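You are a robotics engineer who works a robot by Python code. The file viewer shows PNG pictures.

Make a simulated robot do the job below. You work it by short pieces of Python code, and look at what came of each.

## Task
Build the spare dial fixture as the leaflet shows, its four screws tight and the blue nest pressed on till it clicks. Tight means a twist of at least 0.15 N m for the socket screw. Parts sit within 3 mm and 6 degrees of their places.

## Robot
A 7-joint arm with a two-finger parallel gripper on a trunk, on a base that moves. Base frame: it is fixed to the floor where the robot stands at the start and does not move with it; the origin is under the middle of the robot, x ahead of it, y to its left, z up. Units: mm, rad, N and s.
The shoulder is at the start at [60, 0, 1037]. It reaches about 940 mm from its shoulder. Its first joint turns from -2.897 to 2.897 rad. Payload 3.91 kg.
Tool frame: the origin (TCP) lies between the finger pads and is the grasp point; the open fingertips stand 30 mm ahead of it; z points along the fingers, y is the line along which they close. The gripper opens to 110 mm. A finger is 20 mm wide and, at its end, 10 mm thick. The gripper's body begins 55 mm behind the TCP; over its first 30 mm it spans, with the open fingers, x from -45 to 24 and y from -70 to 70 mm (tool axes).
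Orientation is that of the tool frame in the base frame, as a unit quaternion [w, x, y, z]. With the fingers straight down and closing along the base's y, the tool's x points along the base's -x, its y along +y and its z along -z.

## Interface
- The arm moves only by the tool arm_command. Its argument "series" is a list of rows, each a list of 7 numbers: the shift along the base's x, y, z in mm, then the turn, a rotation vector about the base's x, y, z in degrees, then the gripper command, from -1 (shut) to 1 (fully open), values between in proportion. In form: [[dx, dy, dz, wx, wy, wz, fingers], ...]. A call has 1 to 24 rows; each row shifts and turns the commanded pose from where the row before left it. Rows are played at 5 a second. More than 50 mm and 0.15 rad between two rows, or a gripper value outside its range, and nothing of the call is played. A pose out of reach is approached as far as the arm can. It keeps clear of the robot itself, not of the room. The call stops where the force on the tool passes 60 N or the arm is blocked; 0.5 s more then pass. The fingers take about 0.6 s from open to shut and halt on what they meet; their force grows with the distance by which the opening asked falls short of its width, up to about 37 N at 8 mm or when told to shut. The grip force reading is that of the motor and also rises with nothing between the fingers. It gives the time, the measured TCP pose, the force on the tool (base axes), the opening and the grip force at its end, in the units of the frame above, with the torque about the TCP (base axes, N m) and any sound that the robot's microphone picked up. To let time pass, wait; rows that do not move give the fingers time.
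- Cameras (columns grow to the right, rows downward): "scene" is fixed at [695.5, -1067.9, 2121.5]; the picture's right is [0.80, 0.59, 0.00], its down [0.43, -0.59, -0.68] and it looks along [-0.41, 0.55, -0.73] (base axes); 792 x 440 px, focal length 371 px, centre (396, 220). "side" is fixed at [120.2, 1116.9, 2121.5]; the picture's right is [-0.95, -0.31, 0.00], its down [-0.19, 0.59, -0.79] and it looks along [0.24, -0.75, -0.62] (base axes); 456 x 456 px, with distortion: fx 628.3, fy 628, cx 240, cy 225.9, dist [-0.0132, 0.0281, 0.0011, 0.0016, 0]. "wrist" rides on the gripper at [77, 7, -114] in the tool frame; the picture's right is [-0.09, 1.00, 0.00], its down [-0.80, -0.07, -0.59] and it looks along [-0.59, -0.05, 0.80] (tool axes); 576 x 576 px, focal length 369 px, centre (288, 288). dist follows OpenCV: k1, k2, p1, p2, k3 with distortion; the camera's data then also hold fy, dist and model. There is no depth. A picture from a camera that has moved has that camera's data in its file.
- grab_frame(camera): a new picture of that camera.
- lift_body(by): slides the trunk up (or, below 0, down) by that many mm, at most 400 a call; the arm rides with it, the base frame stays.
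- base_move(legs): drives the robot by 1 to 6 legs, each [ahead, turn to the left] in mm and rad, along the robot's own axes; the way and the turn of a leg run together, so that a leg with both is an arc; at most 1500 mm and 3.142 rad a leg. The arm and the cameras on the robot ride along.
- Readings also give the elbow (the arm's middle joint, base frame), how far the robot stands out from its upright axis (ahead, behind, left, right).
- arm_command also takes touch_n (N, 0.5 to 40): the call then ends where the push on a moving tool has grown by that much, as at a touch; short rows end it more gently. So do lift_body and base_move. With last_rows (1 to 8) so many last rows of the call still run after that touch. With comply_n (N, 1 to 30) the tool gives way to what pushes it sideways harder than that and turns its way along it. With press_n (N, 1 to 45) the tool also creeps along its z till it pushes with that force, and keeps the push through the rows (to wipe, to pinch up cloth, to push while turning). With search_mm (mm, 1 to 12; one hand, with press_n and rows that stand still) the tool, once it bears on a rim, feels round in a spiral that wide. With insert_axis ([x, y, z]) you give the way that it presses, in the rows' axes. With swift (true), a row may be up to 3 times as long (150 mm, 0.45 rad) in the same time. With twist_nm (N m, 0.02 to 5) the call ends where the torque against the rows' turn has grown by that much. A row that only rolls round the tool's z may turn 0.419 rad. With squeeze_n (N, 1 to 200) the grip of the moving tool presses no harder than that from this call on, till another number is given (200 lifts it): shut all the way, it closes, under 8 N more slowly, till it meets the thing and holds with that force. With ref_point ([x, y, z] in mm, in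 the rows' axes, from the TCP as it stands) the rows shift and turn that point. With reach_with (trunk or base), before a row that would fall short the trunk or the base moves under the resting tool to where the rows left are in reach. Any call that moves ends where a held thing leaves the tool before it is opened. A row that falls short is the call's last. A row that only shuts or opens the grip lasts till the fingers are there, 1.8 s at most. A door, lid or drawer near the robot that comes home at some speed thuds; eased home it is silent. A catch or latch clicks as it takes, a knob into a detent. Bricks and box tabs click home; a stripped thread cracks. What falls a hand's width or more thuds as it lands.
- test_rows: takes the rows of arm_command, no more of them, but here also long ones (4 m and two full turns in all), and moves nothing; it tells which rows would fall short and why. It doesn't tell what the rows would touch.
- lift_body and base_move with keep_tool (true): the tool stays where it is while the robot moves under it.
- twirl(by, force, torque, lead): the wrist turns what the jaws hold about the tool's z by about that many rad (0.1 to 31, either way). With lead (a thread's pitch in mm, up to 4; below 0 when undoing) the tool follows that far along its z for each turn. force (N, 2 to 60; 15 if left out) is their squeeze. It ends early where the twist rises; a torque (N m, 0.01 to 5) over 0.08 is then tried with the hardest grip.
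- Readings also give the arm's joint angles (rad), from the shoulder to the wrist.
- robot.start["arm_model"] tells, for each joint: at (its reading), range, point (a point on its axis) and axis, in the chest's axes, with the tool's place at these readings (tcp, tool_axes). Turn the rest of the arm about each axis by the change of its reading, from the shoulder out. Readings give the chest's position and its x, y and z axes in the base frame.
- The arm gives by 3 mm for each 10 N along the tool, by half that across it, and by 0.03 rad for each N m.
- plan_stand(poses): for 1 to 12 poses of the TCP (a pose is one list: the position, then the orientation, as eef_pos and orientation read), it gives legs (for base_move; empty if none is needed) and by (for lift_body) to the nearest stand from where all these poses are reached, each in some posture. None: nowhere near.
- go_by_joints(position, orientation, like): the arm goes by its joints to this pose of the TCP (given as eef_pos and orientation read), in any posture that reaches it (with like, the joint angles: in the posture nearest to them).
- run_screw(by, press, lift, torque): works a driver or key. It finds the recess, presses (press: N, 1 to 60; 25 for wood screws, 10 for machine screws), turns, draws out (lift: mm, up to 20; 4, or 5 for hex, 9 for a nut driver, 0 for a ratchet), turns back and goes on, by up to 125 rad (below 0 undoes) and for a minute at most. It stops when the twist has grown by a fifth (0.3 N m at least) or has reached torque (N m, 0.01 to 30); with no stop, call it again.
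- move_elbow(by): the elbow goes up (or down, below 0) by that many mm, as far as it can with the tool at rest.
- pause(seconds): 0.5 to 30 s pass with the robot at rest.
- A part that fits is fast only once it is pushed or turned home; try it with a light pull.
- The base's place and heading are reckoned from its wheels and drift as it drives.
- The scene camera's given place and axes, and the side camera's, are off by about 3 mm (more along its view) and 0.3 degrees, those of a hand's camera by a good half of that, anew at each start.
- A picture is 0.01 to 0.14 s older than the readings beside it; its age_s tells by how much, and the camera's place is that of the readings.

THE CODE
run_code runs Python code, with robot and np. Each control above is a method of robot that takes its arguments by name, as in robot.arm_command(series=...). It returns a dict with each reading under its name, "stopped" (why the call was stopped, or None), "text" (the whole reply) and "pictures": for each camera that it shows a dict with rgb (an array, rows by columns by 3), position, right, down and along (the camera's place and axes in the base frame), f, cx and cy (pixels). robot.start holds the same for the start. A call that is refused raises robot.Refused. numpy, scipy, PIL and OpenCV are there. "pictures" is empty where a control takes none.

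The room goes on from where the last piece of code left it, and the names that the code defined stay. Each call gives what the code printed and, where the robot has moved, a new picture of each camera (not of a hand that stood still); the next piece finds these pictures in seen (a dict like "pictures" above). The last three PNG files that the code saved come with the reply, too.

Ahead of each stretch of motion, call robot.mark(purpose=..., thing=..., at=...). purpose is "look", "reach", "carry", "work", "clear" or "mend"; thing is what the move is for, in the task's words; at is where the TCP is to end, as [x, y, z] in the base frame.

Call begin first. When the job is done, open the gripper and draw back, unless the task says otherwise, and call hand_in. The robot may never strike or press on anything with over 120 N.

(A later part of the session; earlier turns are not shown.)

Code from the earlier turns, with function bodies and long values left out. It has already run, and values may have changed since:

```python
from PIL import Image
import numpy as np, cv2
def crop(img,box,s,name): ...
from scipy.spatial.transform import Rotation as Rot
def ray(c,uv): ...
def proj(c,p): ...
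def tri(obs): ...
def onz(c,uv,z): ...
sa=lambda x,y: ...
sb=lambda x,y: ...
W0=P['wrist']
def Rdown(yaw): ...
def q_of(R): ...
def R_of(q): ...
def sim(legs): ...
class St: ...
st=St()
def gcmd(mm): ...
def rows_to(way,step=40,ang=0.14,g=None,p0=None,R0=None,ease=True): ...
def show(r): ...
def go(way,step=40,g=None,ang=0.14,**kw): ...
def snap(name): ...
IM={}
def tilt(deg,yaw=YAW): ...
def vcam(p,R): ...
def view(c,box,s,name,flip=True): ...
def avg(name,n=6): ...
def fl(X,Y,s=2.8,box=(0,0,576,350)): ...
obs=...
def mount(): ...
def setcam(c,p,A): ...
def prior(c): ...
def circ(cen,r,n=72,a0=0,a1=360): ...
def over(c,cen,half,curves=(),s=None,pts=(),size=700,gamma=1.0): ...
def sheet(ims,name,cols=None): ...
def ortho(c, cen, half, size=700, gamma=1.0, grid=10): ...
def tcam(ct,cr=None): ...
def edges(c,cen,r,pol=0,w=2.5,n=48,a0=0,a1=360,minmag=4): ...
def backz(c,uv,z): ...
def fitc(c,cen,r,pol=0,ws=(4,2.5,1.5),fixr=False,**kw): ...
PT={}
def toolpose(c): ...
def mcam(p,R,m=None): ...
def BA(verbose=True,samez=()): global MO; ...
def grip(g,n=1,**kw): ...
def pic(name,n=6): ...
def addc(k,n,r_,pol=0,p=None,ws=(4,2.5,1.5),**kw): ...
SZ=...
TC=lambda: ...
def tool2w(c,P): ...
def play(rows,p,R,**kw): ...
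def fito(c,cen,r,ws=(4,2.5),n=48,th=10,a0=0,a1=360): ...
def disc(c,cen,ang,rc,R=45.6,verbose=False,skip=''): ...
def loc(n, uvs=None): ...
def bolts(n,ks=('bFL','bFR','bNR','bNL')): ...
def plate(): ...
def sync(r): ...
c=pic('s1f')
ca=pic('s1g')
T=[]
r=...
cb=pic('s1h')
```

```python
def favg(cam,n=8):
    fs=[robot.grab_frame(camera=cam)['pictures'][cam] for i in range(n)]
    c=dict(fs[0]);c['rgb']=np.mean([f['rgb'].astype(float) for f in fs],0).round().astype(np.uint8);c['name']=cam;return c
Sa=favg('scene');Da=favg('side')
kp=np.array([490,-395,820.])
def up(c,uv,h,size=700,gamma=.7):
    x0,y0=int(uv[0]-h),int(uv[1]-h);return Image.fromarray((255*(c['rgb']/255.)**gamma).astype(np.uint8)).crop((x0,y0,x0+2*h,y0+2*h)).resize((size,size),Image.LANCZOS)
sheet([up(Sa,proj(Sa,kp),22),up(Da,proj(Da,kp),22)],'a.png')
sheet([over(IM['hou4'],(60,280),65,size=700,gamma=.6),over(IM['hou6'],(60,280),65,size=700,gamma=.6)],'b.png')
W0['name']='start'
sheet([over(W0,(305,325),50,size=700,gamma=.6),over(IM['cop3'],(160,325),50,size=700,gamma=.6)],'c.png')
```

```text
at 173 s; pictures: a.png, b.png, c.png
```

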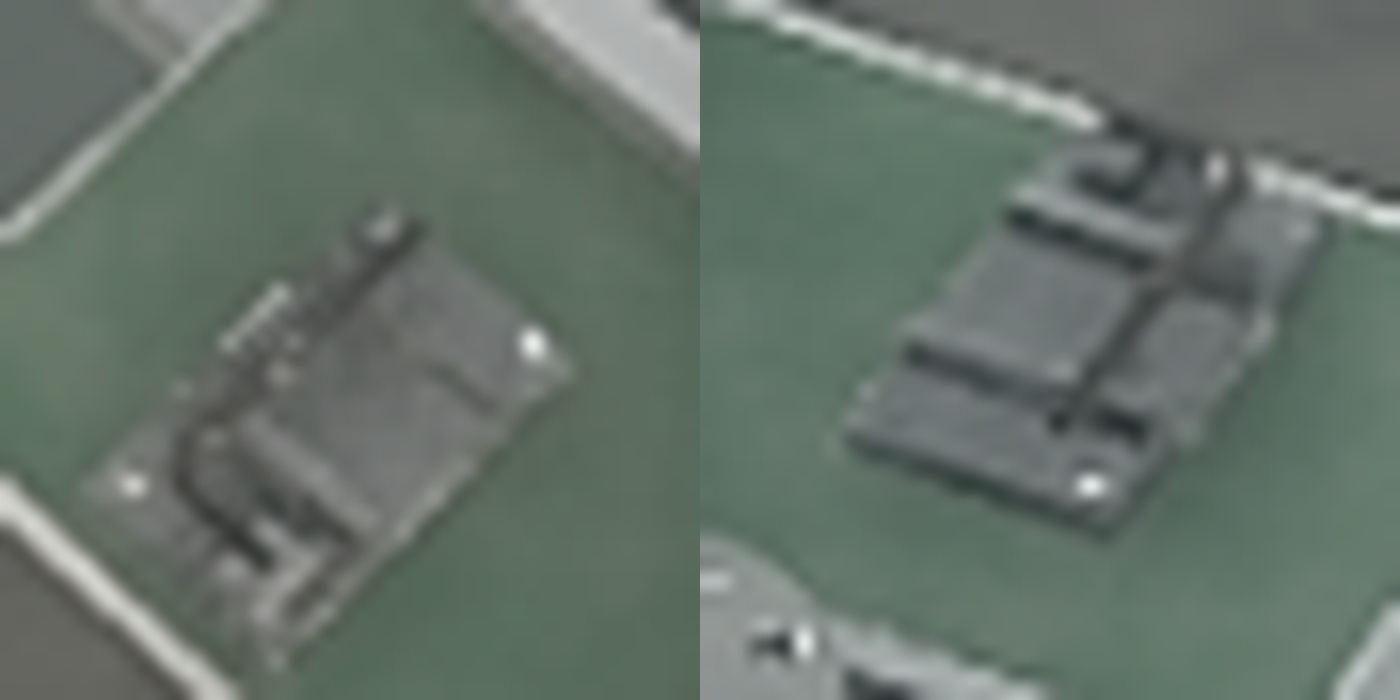

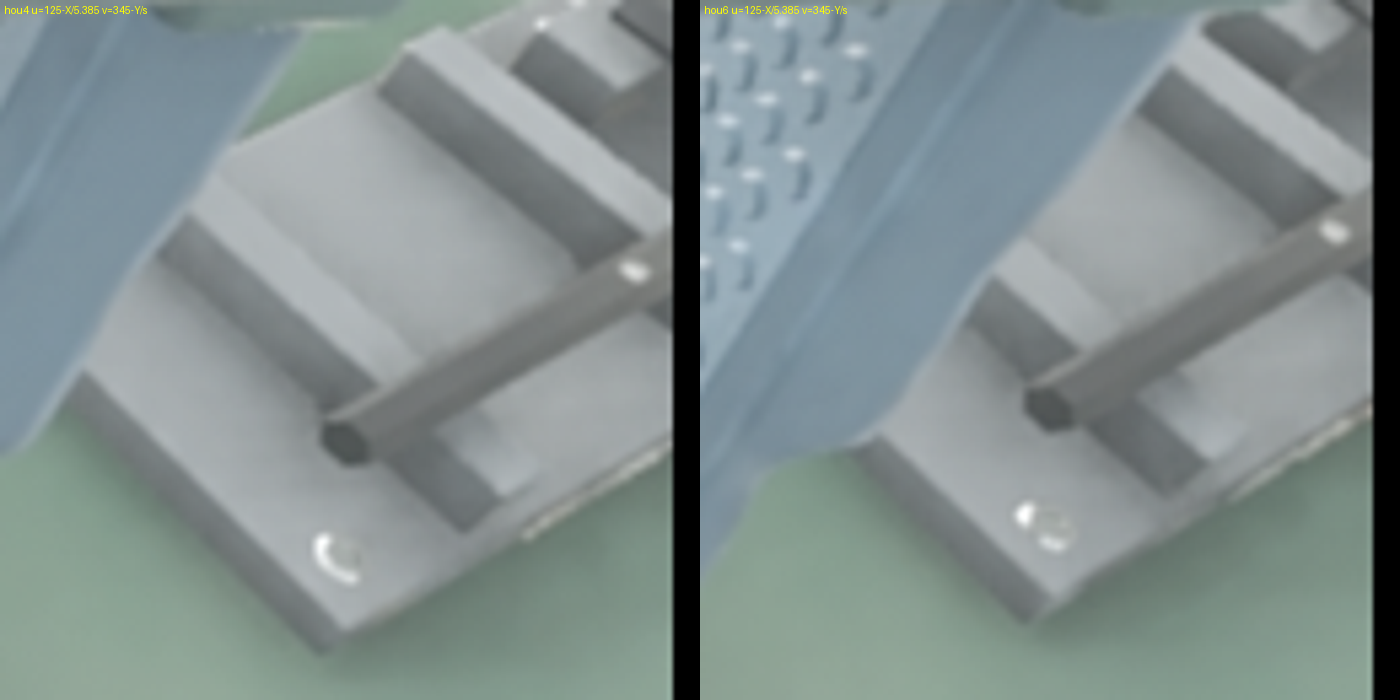

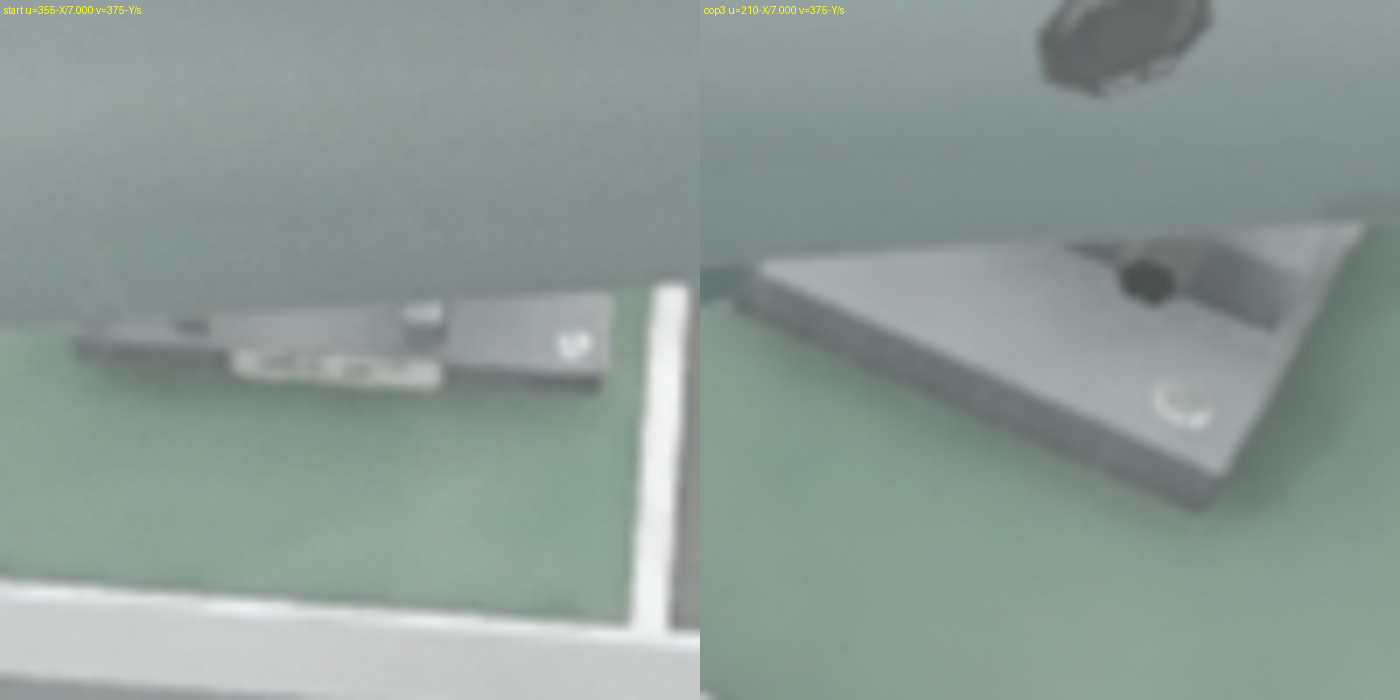

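```python
C0=np.array([530.75,-213.9,858.5])
HP={k:C0+33.5*np.array([np.cos(np.radians(79.45+a)),np.sin(np.radians(79.45+a)),0]) for k,a in {'FL':-45,'FR':-135,'NL':45,'NR':135}.items()};print(HP)
def yaw_of(R): 
    Rm=R.as_matrix();y=np.degrees(np.arctan2(-Rm[1,0],-Rm[0,0]));return y-360 if y>120 else y
def to_screw(k,yaw):
    s=PT[k];p=st.p.copy();y0=yaw_of(st.R);Y=lambda f:tilt(0,y0+(yaw-y0)*f)
    robot.mark(purpose="reach",thing="socket screw",at=[s[0],s[1],874.3])
    d=np.array([s[0]-p[0],s[1]-p[1],0])
    go([((p[0],p[1],906),Y(.09),17),((*(p+.12*d)[:2],916),Y(.18),35),((*(p+.92*d)[:2],908),Y(.82),35),((s[0],s[1],890),Y(1),12)],ang=.149,g=gcmd(22))
    c=pic(k+'a')
    sheet([over(c,(289,215),40,[circ(s,6.5,36)],size=800,gamma=.6)],'a.png')
robot.mark(purpose="clear",thing="socket screw",at=[558,-195,906])
grip(gcmd(22))
to_screw('s2',-70)
```

```text
{'FL': array([ 558.37, -194.95,  858.5 ]), 'FR': array([ 549.7 , -241.52,  858.5 ]), 'NL': array([ 511.8 , -186.28,  858.5 ]), 'NR': array([ 503.13, -232.85,  858.5 ])}
t 174.0 pos [ 558.6 -194.1  890.4] yaw -161.36 zax [0.3  0.28] F [0.0, 0.4, -0.9] T [0.02, 0.03, -0.04] gap 22.0 gf 0.1 stop None
    mean force: [0.06, -0.04, 0.04]
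    joint angles: [-0.937, 0.447, -0.782, 2.313, 0.6, 0.581, 2.332]
    joints allow a turn about the tool's z of: [1.222, -6.283]
t 176.7 pos [ 638.8 -346.8  888.7] yaw -69.89 zax [-0.22  0.29] F [0.3, 1.0, -0.1] T [0.0, 0.01, 0.01] gap 22.0 gf 0.0 stop None
    joint angles: [-0.218, 0.539, -0.391, 1.995, 0.321, 0.674, 0.672]
    joints allow a turn about the tool's z of: [2.967, -4.887]
at 177 s; pictures: scene, wrist, side, a.png
```

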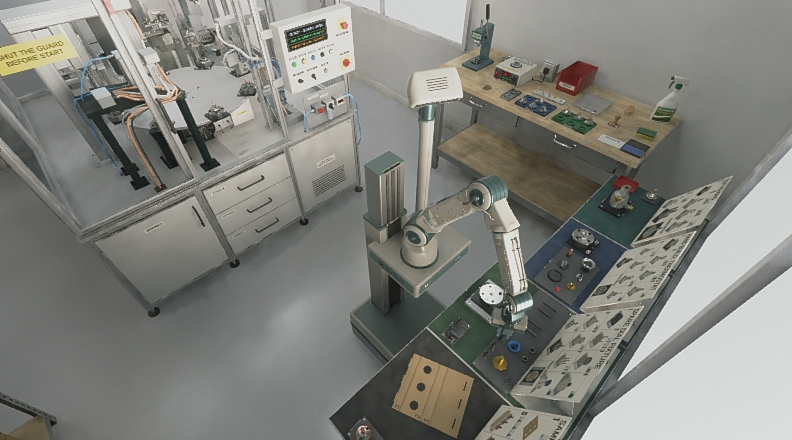

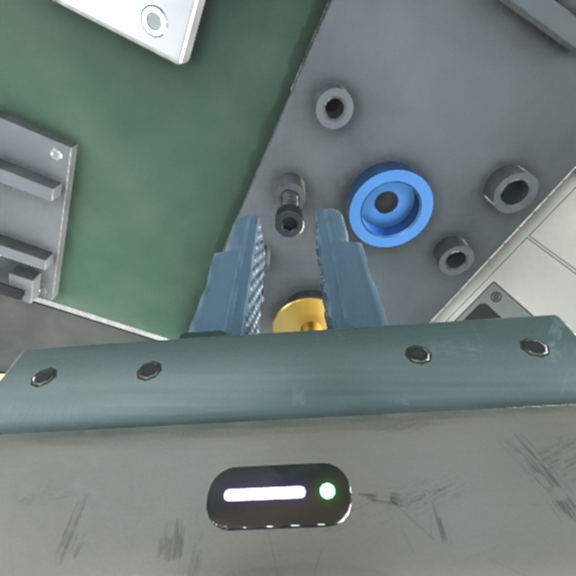

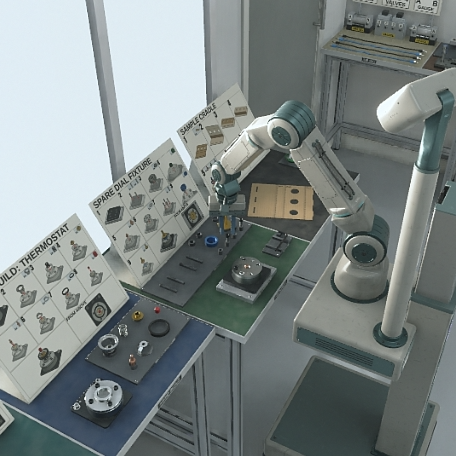

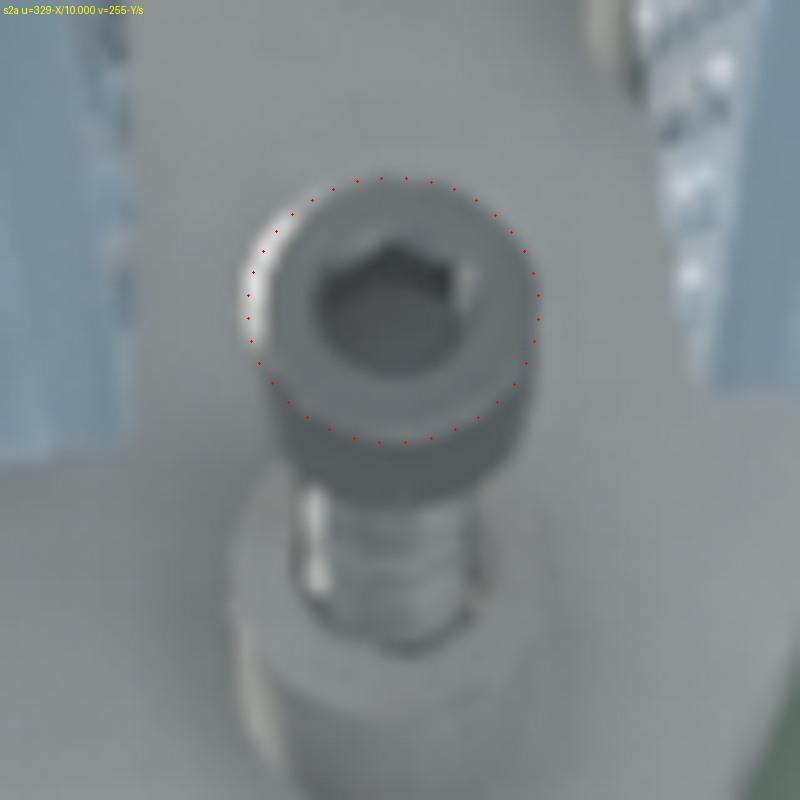

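```python
def carry_screw(k,uv,hk,yaw,refs,bs,skip):
    n=k+'a'
    for rk,rr in refs: addc(rk,n,rr,0,ws=(3,2,1.5))
    p=loc(n,{k:uv});s=onz(IM[n],uv,851)
    ax=IM[n]['tp'][1].apply([0,0,27.])
    tgt=st.p+np.array([s[0]-ax[0],s[1]-ax[1],874.0])-p-[.2,.2,0];print(s,tgt)
    go([(tgt,st.R,8)])
    grip(-1,squeeze_n=200);c0=pic(k+'b');h=HP[hk];y0=yaw_of(st.R);Y=lambda f:tilt(0,y0+(yaw-y0)*f)
    robot.mark(purpose="carry",thing="socket screw",at=[h[0],h[1],895])
    d=np.array([h[0]-tgt[0],h[1]-tgt[1],0])
    go([(tgt+[0,0,20],Y(0),10),(tgt+.1*d+[0,0,68],Y(.2),26),((*(tgt+.92*d)[:2],947),Y(.86),35),((h[0],h[1],933),Y(1),11)],ang=.149)
    c=pic(k+'c');p=bolts(k+'c',bs)
    disc(c,C0,79.45,7.7,skip=skip)
    print('tip',tool2w(c,[0,0,68.]),'hole',h)
    sheet([over(c0,(289,215),55,size=800,gamma=.6),over(c,(289,215),55,[tool2w(c,circ([0,0,23],6.5,36)),tool2w(c,circ([0,0,67],4,24)),circ(h,5.4,36)],size=800,gamma=.7)],'a.png')
carry_screw('s2',(289.7,224.5),'NR',10,[('blue',21.7),('bFR',5.5)],('bFL','bNR','bNL'),'ABC14')
```

```text
blue s2a [ 691.3  -339.54  821.34] r 21.66 res 0.06 n 48
   bFR s2a [ 566.15 -290.26  816.3 ] r 4.78 res 0.03 n 44
s2a true [ 638.03 -346.93  889.28] corr [-0.24  0.05  0.18 -0.    0.03  0.06] res {'s2': 0.5, 'blue': 0.1, 'bFR': 0.5} true-cmd [-0.29 -0.43 -0.72]
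[ 638.12 -346.61  851.  ] [ 638.36 -346.49  874.72]
t 177.5 pos [ 638.4 -345.1  875. ] yaw -70.21 zax [-0.38  0.26] F [0.1, -0.6, -0.8] T [0.0, -0.02, -0.02] gap 22.0 gf 0.0 stop None
    joint angles: [-0.206, 0.569, -0.375, 1.998, 0.339, 0.641, 0.66]
    joints allow a turn about the tool's z of: [2.967, -4.887]
t 178.0 pos [ 638.4 -345.   874.8] yaw -70.21 zax [-0.38  0.26] F [-0.5, -0.6, -0.3] T [0.01, 0.01, -0.01] gap 11.5 gf 36.9 stop None
    mean force: [0.13, 0.0, -0.09]
    joint angles: [-0.206, 0.569, -0.375, 2.0, 0.339, 0.639, 0.66]
    joints allow a turn about the tool's z of: [2.967, -4.887]
t 181.1 pos [ 504.5 -232.   932.7] yaw 9.87 zax [-0.54 -0.39] F [0.7, 0.3, -0.8] T [0.01, 0.0, 0.02] gap 11.5 gf 37.1 stop None
    joint angles: [-0.286, 0.126, -0.138, 2.443, 0.019, 0.581, -0.211]
    joints allow a turn about the tool's z of: [4.363, -2.793]
   bFL s2c [ 590.93 -154.4   816.32] r 4.93 res 0.14 n 33
   bNR s2c [ 471.14 -272.6   816.29] r 5.52 res 0.06 n 38
   bNL s2c [ 495.8  -137.24  816.3 ] r 5.59 res 0.08 n 36
s2c true [ 503.54 -232.75  932.43] corr [-0.06 -0.28  0.07 -0.01  0.02  0.03] res {'bFL': 0.7, 'bNR': 0.4, 'bNL': 0.4} true-cmd [ 0.42  0.1  -0.57]
s2c centre 0.47 -0.17 ang -65.04 scale 16.4681 res [0.] rim None
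tip [ 502.92 -233.27  864.44] hole [ 503.13 -232.85  858.5 ]
at 181 s; pictures: scene, wrist, side, a.png
```

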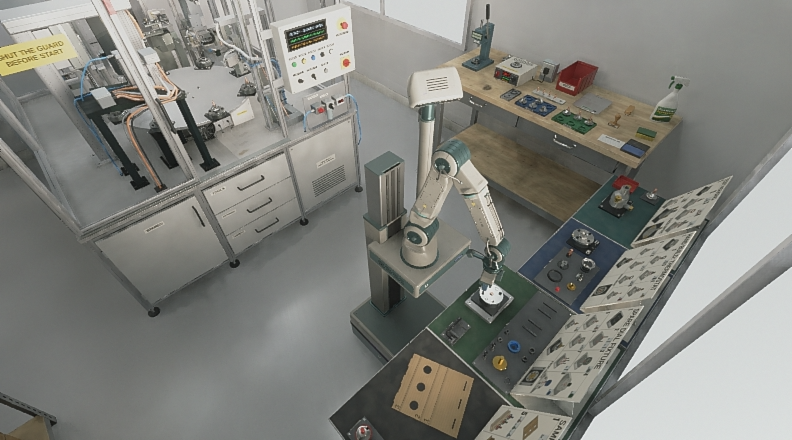

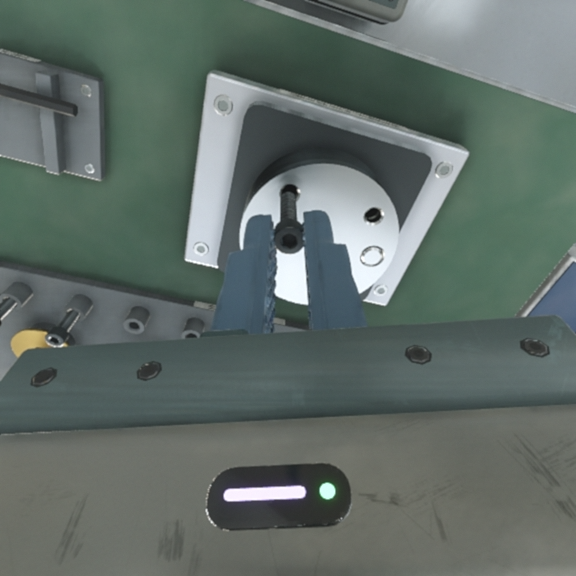

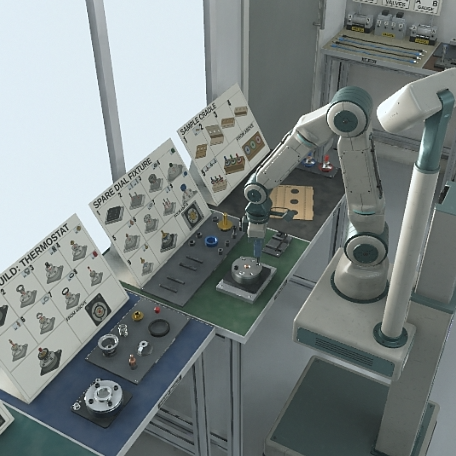

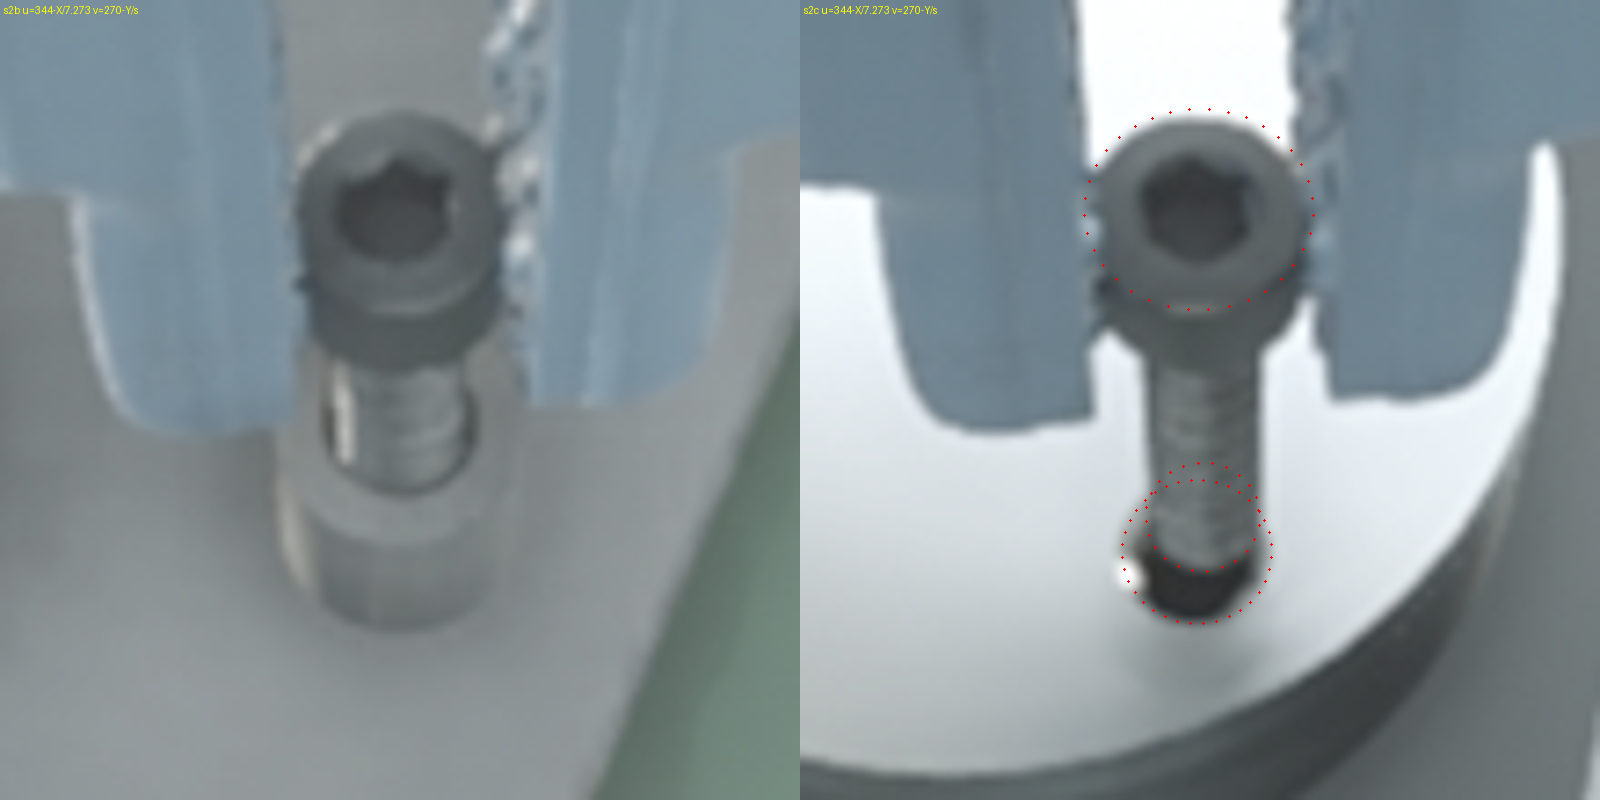

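```python
def insert_screw(k,dx,dy,bs):
    x,y=st.p[0]+dx,st.p[1]+dy;R=st.R
    r=go([((x,y,922),R,2),((x,y,901),R,4),((x,y,890),R,1.2)],touch_n=5)
    c=pic(k+'d');p=bolts(k+'d',bs);print('head',tool2w(c,[0,0,26.]));sheet([over(c,(289,215),55,size=800,gamma=.7)],'a.png');return p
p=insert_screw('s2',-.3,.4,('bFR','bNR','bNL'))
```

```text
t 185.6 pos [ 504.  -231.4  894.4] yaw 9.75 zax [-0.44 -0.27] F [-0.2, 0.1, 0.5] T [0.01, -0.02, 0.01] gap 11.5 gf 37.0 stop stopped in row 20: the force on the tool changed by as much as was asked; the commanded pose now lies on the row's line, as far along as the tool got
    joint angles: [-0.271, 0.232, -0.124, 2.473, 0.051, 0.447, -0.239]
    joints allow a turn about the tool's z of: [4.363, -4.014]
    stopped in row 20: the force on the tool changed by as much as was asked; the commanded pose now lies on the row's line, as far along as the tool got
   bFR s2d [ 565.71 -289.62  816.3 ] r 4.85 res 0.14 n 48
   bNR s2d [ 471.24 -272.2   816.29] r 5.53 res 0.05 n 45
   bNL s2d [ 495.88 -137.04  816.3 ] r 5.55 res 0.06 n 48
s2d true [ 503.65 -232.94  894.23] corr [-0.21 -0.72  0.42  0.    0.01 -0.  ] res {'bFR': 0.2, 'bNR': 0.4, 'bNL': 0.3} true-cmd [ 0.82 -0.49 -0.17]
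head [ 503.44 -233.07  868.23]
at 186 s; pictures: scene, wrist, side, a.png
```

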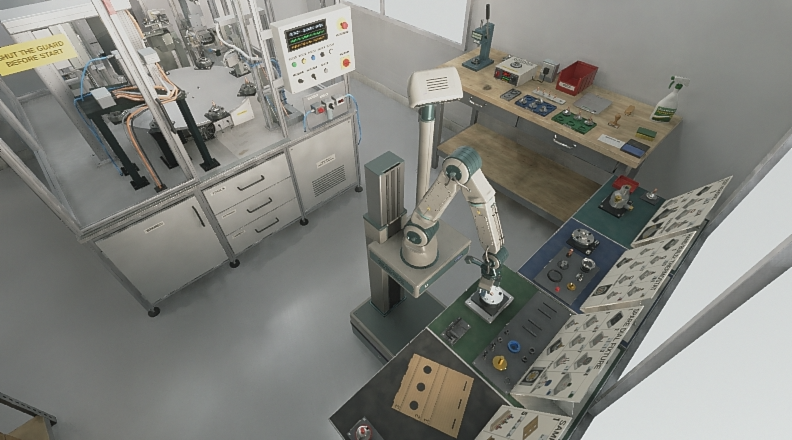

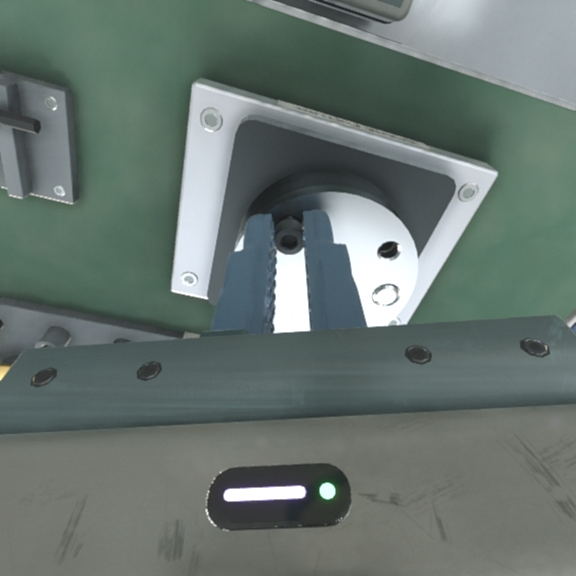

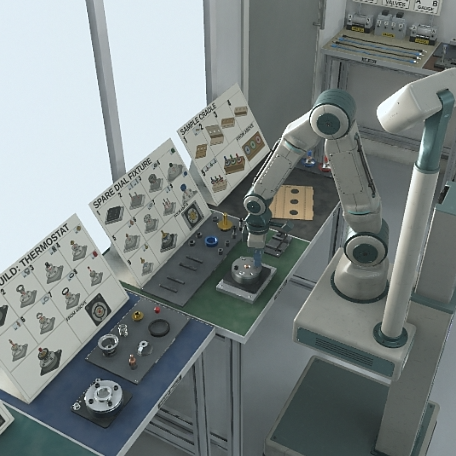

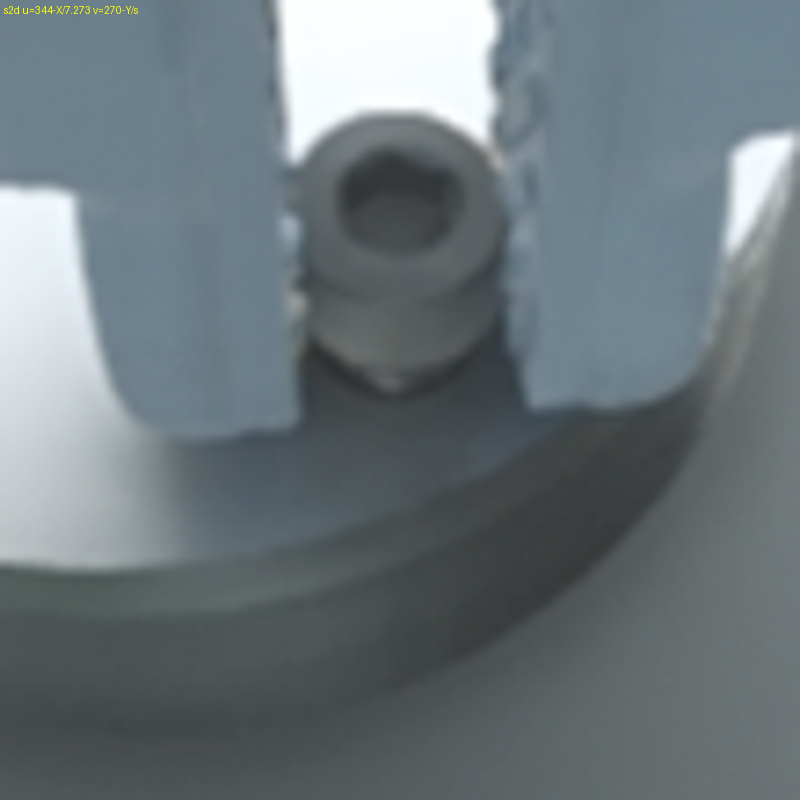

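```python
def tw(name,by,hk,force=15):
    h=HP[hk];robot.mark(purpose="work",thing="socket screw",at=[h[0],h[1],890])
    r=robot.twirl(by=by,force=force,torque=0.25,lead=1.25);sync(r)
    c=pic(name)
    bs=[k for k in ('bFL','bFR','bNR','bNL') if (lambda u:15<u[0]<560 and 15<u[1]<305 and not(195<u[0]<385 and u[1]>195))(proj(c,PT[k]))]
    for k in bs: addc(k,name,5.3,0,ws=(3,2,1.5))
    loc(name)
    sheet([over(c,(289,215),55,[circ(h+[0,0,8.2],6.5,36)],size=800,gamma=.7)],'a.png');return r
r=tw('s2e',20,'NR')
```

```text
t 227.5 pos [ 503.1 -232.4  892. ] yaw -57.23 zax [-0.95 -0.79] F [0.6, 0.7, -0.2] T [0.02, 0.02, 0.0] gap 19.8 gf 0.0 stop None
    mean force: [0.97, 1.03, 0.19]
    joint angles: [-0.553, 0.264, -0.428, 2.47, 0.213, 0.456, 0.775]
    fingers rolled: 20.001
    strokes: 8
   bFL s2e [ 590.24 -154.98  816.32] r 4.74 res 0.07 n 44
s2e true [ 502.92 -232.46  891.57] corr [-0.05  0.34 -0.01  0.01  0.    0.01] res {'bFL': 0.1} true-cmd [-0.18 -0.06 -0.43]
at 228 s; pictures: scene, wrist, side, a.png
```

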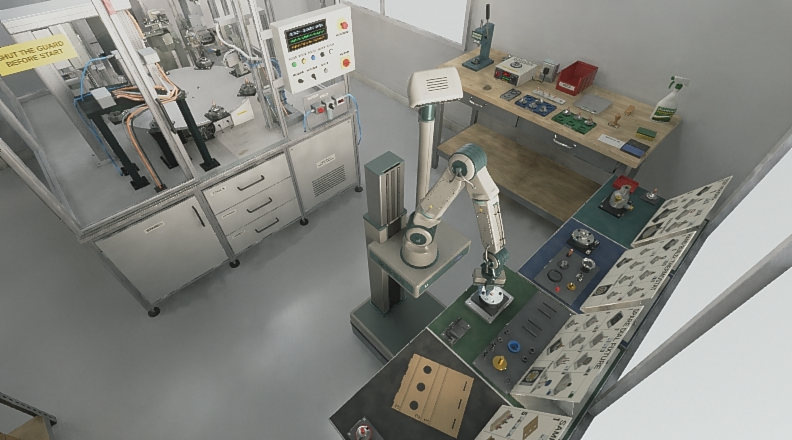

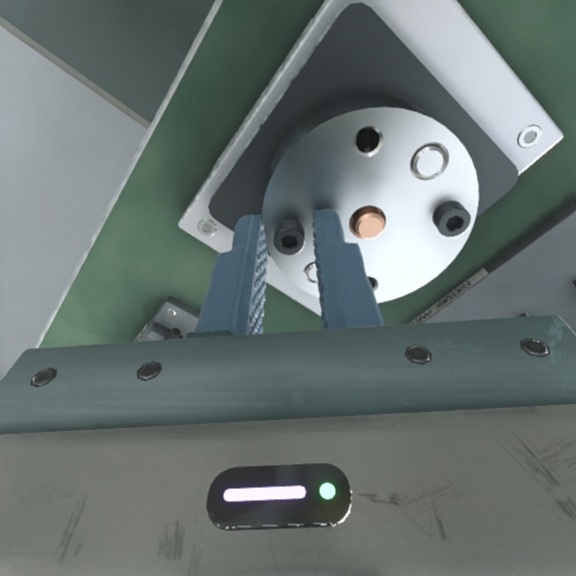

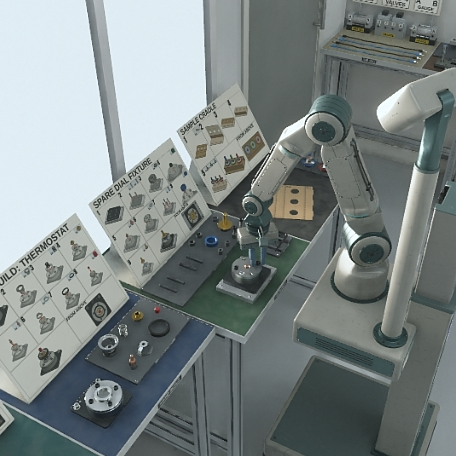

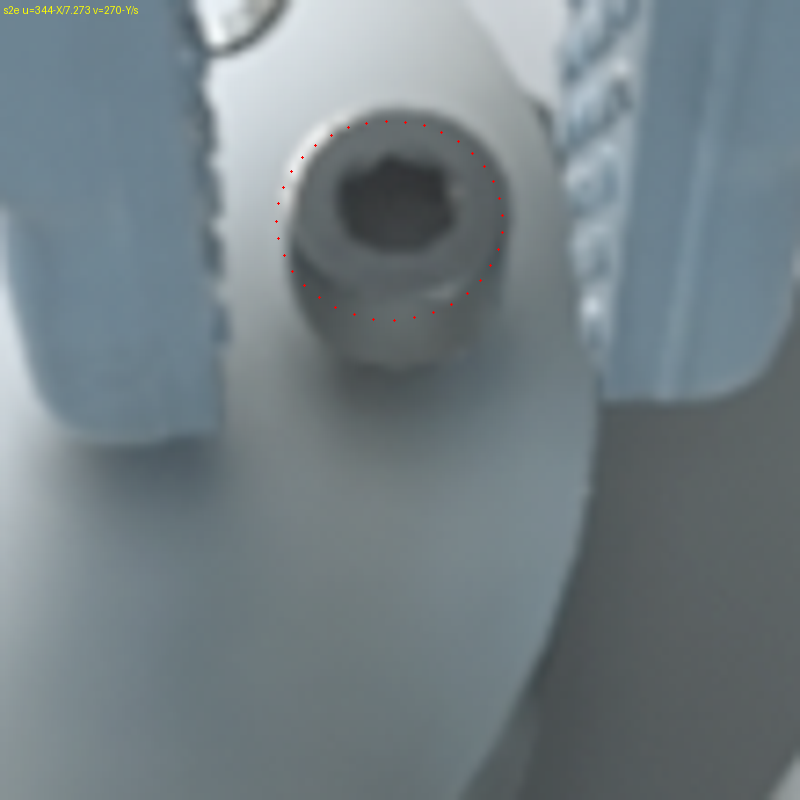

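```python
def sync(r):
    st.r=r;st.p=np.array(r['eef_pos'],float);st.R=R_of(r['orientation']);st.g=gcmd(r['finger_gap']);show(r)
st.R=R_of(st.r['orientation'])
go([(st.p+[-.35,-.35,0],tilt(0,yaw_of(st.R)+7))])
r=tw('s2f',20,'NR')
```

```text
t 228.1 pos [ 504.5 -233.6  892.4] yaw -50.16 zax [ 0.1  -0.05] F [-0.3, -0.2, 0.2] T [0.0, 0.0, -0.01] gap 19.8 gf 0.0 stop None
    joint angles: [-0.503, 0.253, -0.382, 2.482, 0.218, 0.431, 0.635]
    joints allow a turn about the tool's z of: [3.316, -5.061]
t 277.6 pos [ 504.  -231.6  892. ] yaw -116.66 zax [-0.4   0.43] F [-0.6, -0.1, 0.5] T [0.02, 0.0, 0.0] gap 20.4 gf 0.1 stop None
    mean force: [0.0, 0.53, -0.04]
    joint angles: [-0.74, 0.288, -0.646, 2.475, 0.396, 0.471, 1.618]
    fingers rolled: 20.001
    strokes: 9
   bFR s2f [ 565.01 -290.43  816.3 ] r 4.85 res 0.15 n 42
s2f true [ 504.01 -232.22  892.21] corr [ 0.48  0.03  0.03  0.   -0.01  0.01] res {'bFR': 0.1} true-cmd [ 0.01 -0.62  0.21]
at 278 s; pictures: scene, wrist, side, a.png
```

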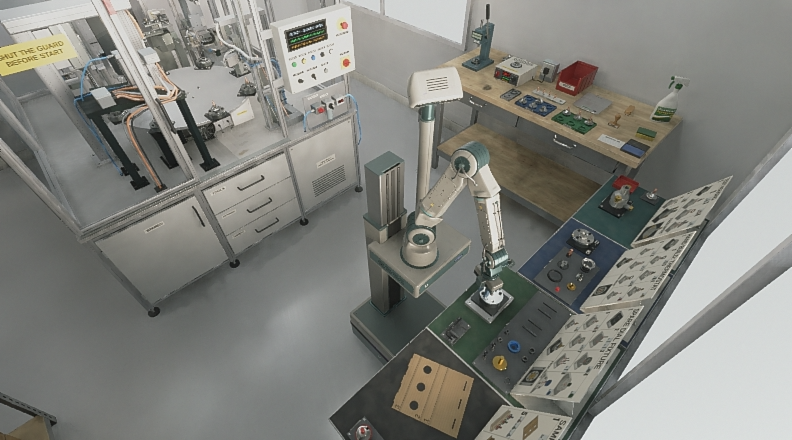

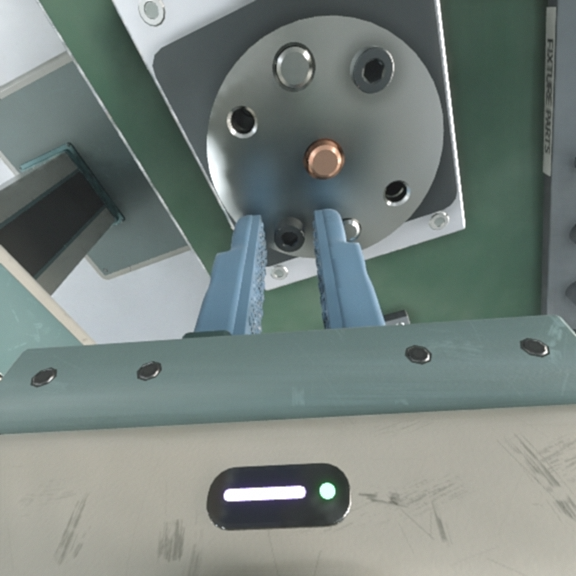

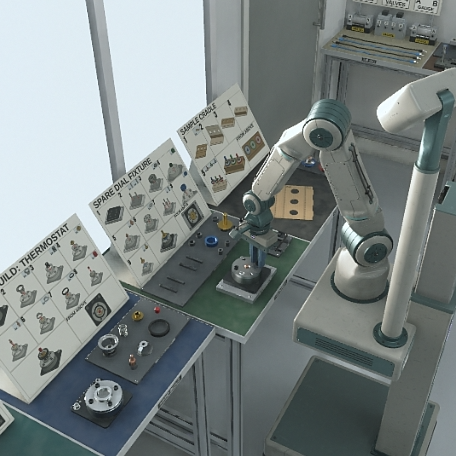

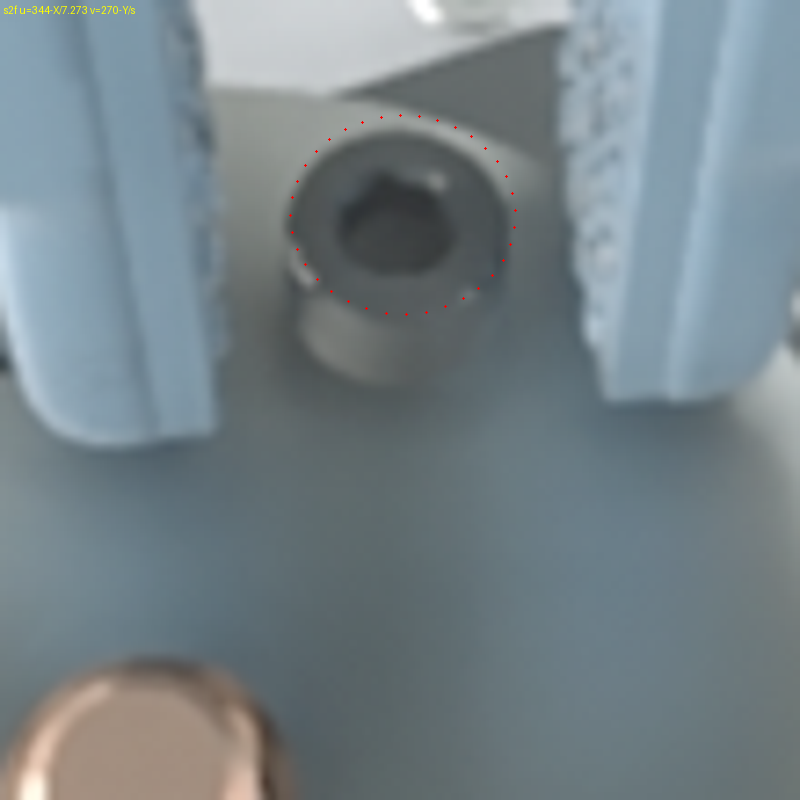

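```python
go([(st.p+[-.7,-.6,-2.3],tilt(0,yaw_of(st.R)+7))])
r=tw('s2g',5,'NR',force=40)
```

```text
t 278.3 pos [ 503.4 -233.5  889.7] yaw -109.95 zax [ 0.2  -0.28] F [-0.1, -0.3, -0.3] T [0.02, 0.0, 0.03] gap 20.4 gf 0.0 stop None
    joint angles: [-0.717, 0.288, -0.618, 2.484, 0.375, 0.445, 1.525]
    joints allow a turn about the tool's z of: [2.269, -6.109]
t 296.4 pos [ 503.7 -232.2  889.6] yaw -155.87 zax [-0.2  -0.16] F [0.5, -0.1, -0.7] T [-0.02, 0.01, 0.0] gap 19.8 gf 0.1 stop None
    mean force: [0.03, -0.19, -0.27]
    joint angles: [-0.801, 0.311, -0.709, 2.478, 0.443, 0.466, 2.262]
    fingers rolled: 4.992
    strokes: 5
   bFR s2g [ 565.01 -290.34  816.3 ] r 5.00 res 0.09 n 44
   bNL s2g [ 495.85 -137.09  816.3 ] r 4.65 res 0.03 n 36
s2g true [ 503.6  -232.61  889.33] corr [ 0.33 -0.26 -0.    0.01 -0.    0.08] res {'bFR': 0.4, 'bNL': 0.4} true-cmd [-0.1  -0.41 -0.27]
at 296 s; pictures: scene, wrist, side, a.png
```

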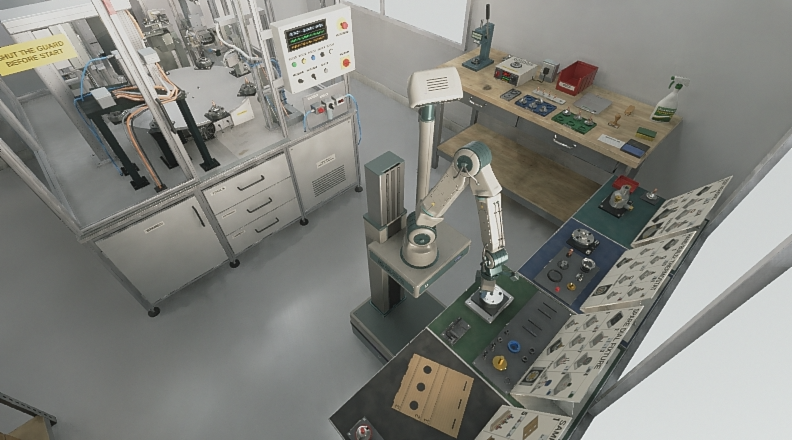

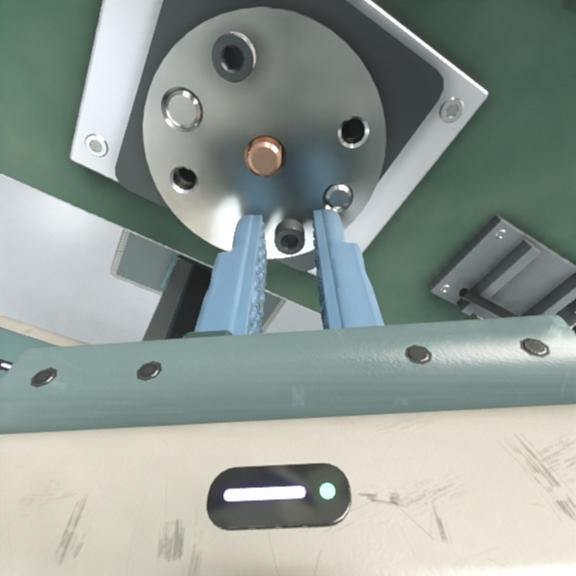

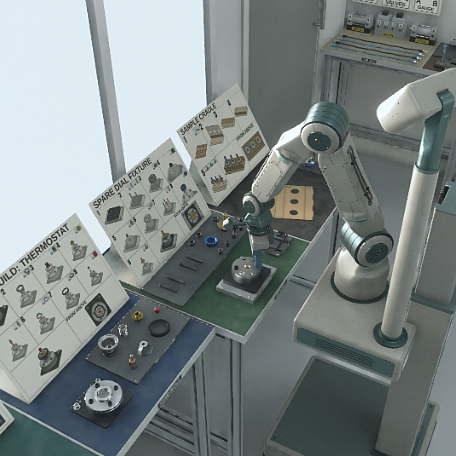

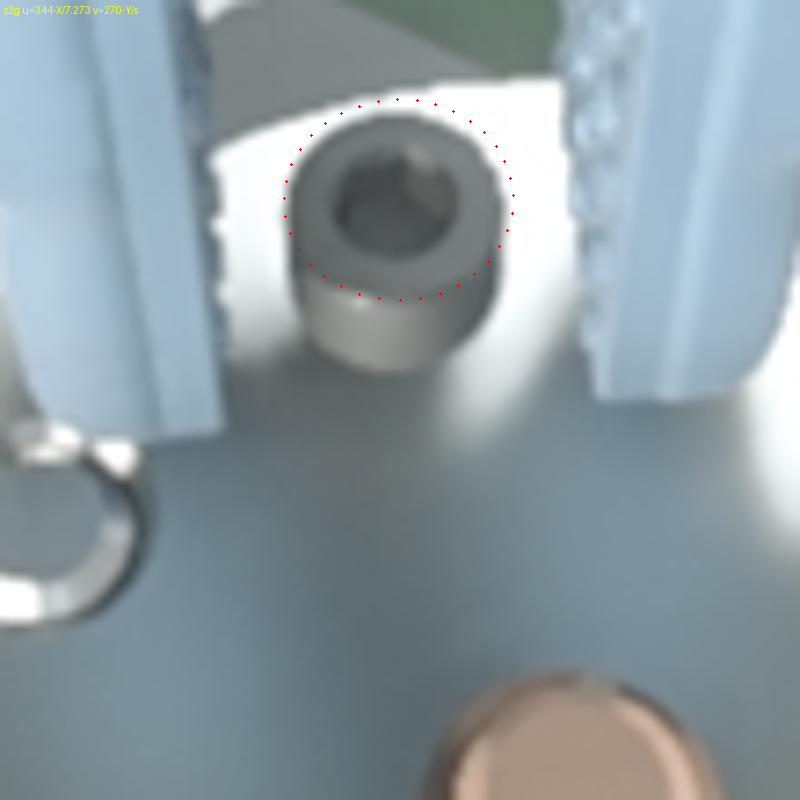

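```python
def check(name,tn=0.17,deg=24):
    grip(-1,squeeze_n=200)
    r=go([(st.p,Rot.from_euler('z',-deg,degrees=True)*st.R)],ang=0.07,twist_nm=tn)
    return pic(name)
check('s2h')
def heads(ns,hk,z=866.5,size=400):
    ims=[]
    for n in ns:
        im=np.array(ortho(IM[n],[*HP[hk][:2],z],9,size=size,grid=100).convert('L')).astype(float)
        m=im[size//4:3*size//4,size//4:3*size//4];lo,hi=np.percentile(m,1),np.percentile(m,95)
        ims.append(Image.fromarray(np.clip((im-lo)/(hi-lo)*220,0,255).astype(np.uint8)).convert('RGB'))
    return ims
sheet(heads(['s2e','s2f','s2g','s2h'],'NR')+heads(['s1f','s1h','s2f','s2g'],'FL'),'a.png',4)
```

```text
t 297.0 pos [ 503.7 -232.5  889.7] yaw -155.87 zax [-0.2  -0.16] F [0.2, -0.2, 0.1] T [-0.04, -0.05, 0.01] gap 11.8 gf 37.3 stop None
    mean force: [-0.17, -0.56, -0.05]
    joint angles: [-0.801, 0.311, -0.709, 2.478, 0.443, 0.468, 2.262]
    joints allow a turn about the tool's z of: [1.396, -6.283]
t 299.5 pos [ 503.9 -232.6  889.7] yaw -175.19 zax [-0.34 -0.01] F [0.0, 0.1, 0.3] T [0.0, -0.04, -0.11] gap 11.5 gf 37.1 stop stopped in row 6: the torque grew by the amount asked; the commanded pose is now the measured one
    joint angles: [-0.867, 0.332, -0.789, 2.477, 0.517, 0.487, 2.525]
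    joints allow a turn about the tool's z of: [1.222, -6.283]
    stopped in row 6: the torque grew by the amount asked; the commanded pose is now the measured one
at 300 s; pictures: scene, wrist, side, a.png
```

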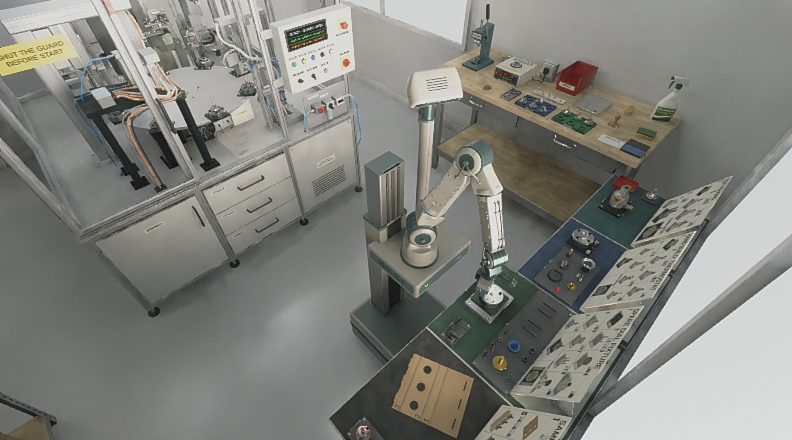

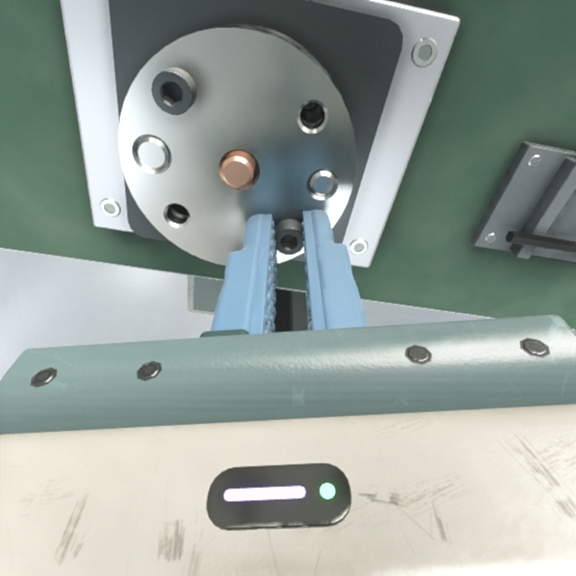

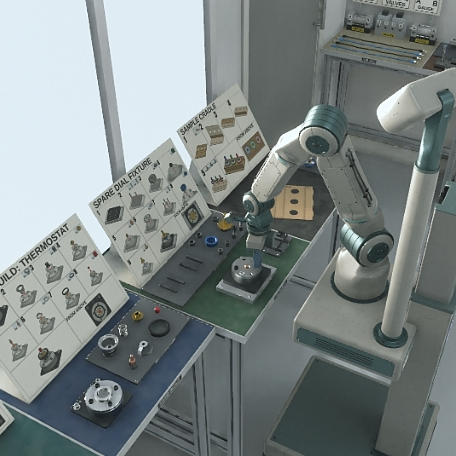

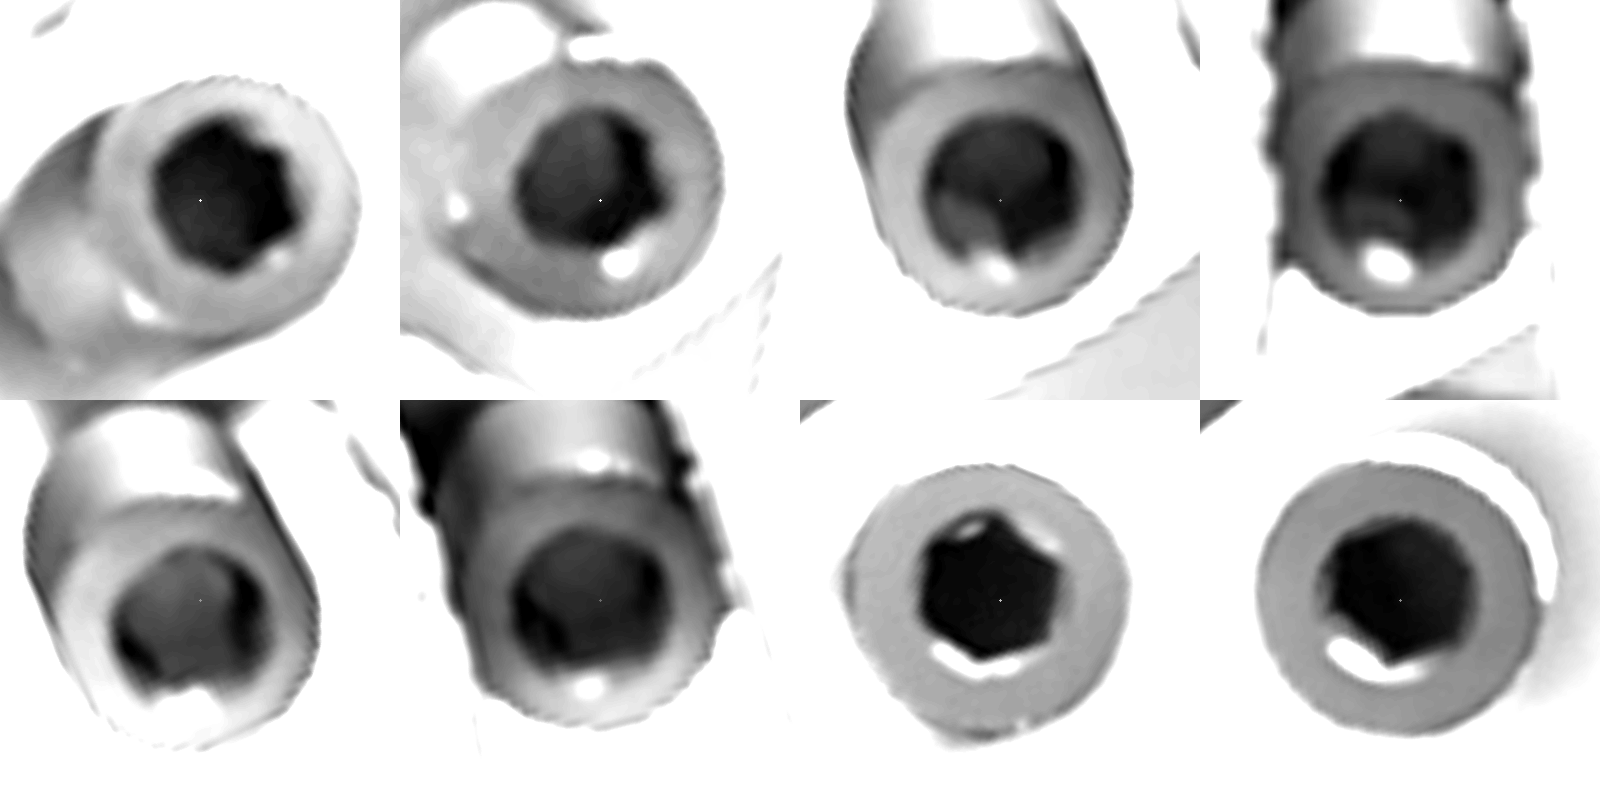

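```python
sync(st.r);st.g=-1
robot.mark(purpose="clear",thing="socket screw",at=[503,-233,906])
grip(gcmd(22))
to_screw('s3',-75)
```

```text
t 299.5 pos [ 503.9 -232.6  889.7] yaw -175.19 zax [-0.34 -0.01] F [0.0, 0.1, 0.3] T [0.0, -0.04, -0.11] gap 11.5 gf 37.1 stop stopped in row 6: the torque grew by the amount asked; the commanded pose is now the measured one
    joint angles: [-0.867, 0.332, -0.789, 2.477, 0.517, 0.487, 2.525]
    joints allow a turn about the tool's z of: [1.222, -6.283]
    stopped in row 6: the torque grew by the amount asked; the commanded pose is now the measured one
t 300.1 pos [ 504.  -232.5  889.6] yaw -175.07 zax [-0.34 -0.01] F [-0.6, -0.2, 0.7] T [-0.01, 0.0, 0.03] gap 22.1 gf 0.1 stop None
    mean force: [-0.1, -0.01, 0.1]
    joint angles: [-0.867, 0.332, -0.789, 2.477, 0.517, 0.487, 2.524]
    joints allow a turn about the tool's z of: [1.222, -6.283]
t 303.6 pos [ 628.5 -391.6  890.4] yaw -74.73 zax [-0.09  0.07] F [-0.1, -0.7, 0.5] T [0.02, -0.01, 0.03] gap 22.1 gf 0.0 stop None
    joint angles: [-0.082, 0.541, -0.344, 1.974, 0.283, 0.674, 0.691]
    joints allow a turn about the tool's z of: [2.967, -4.887]
at 304 s; pictures: scene, wrist, side, a.png
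```

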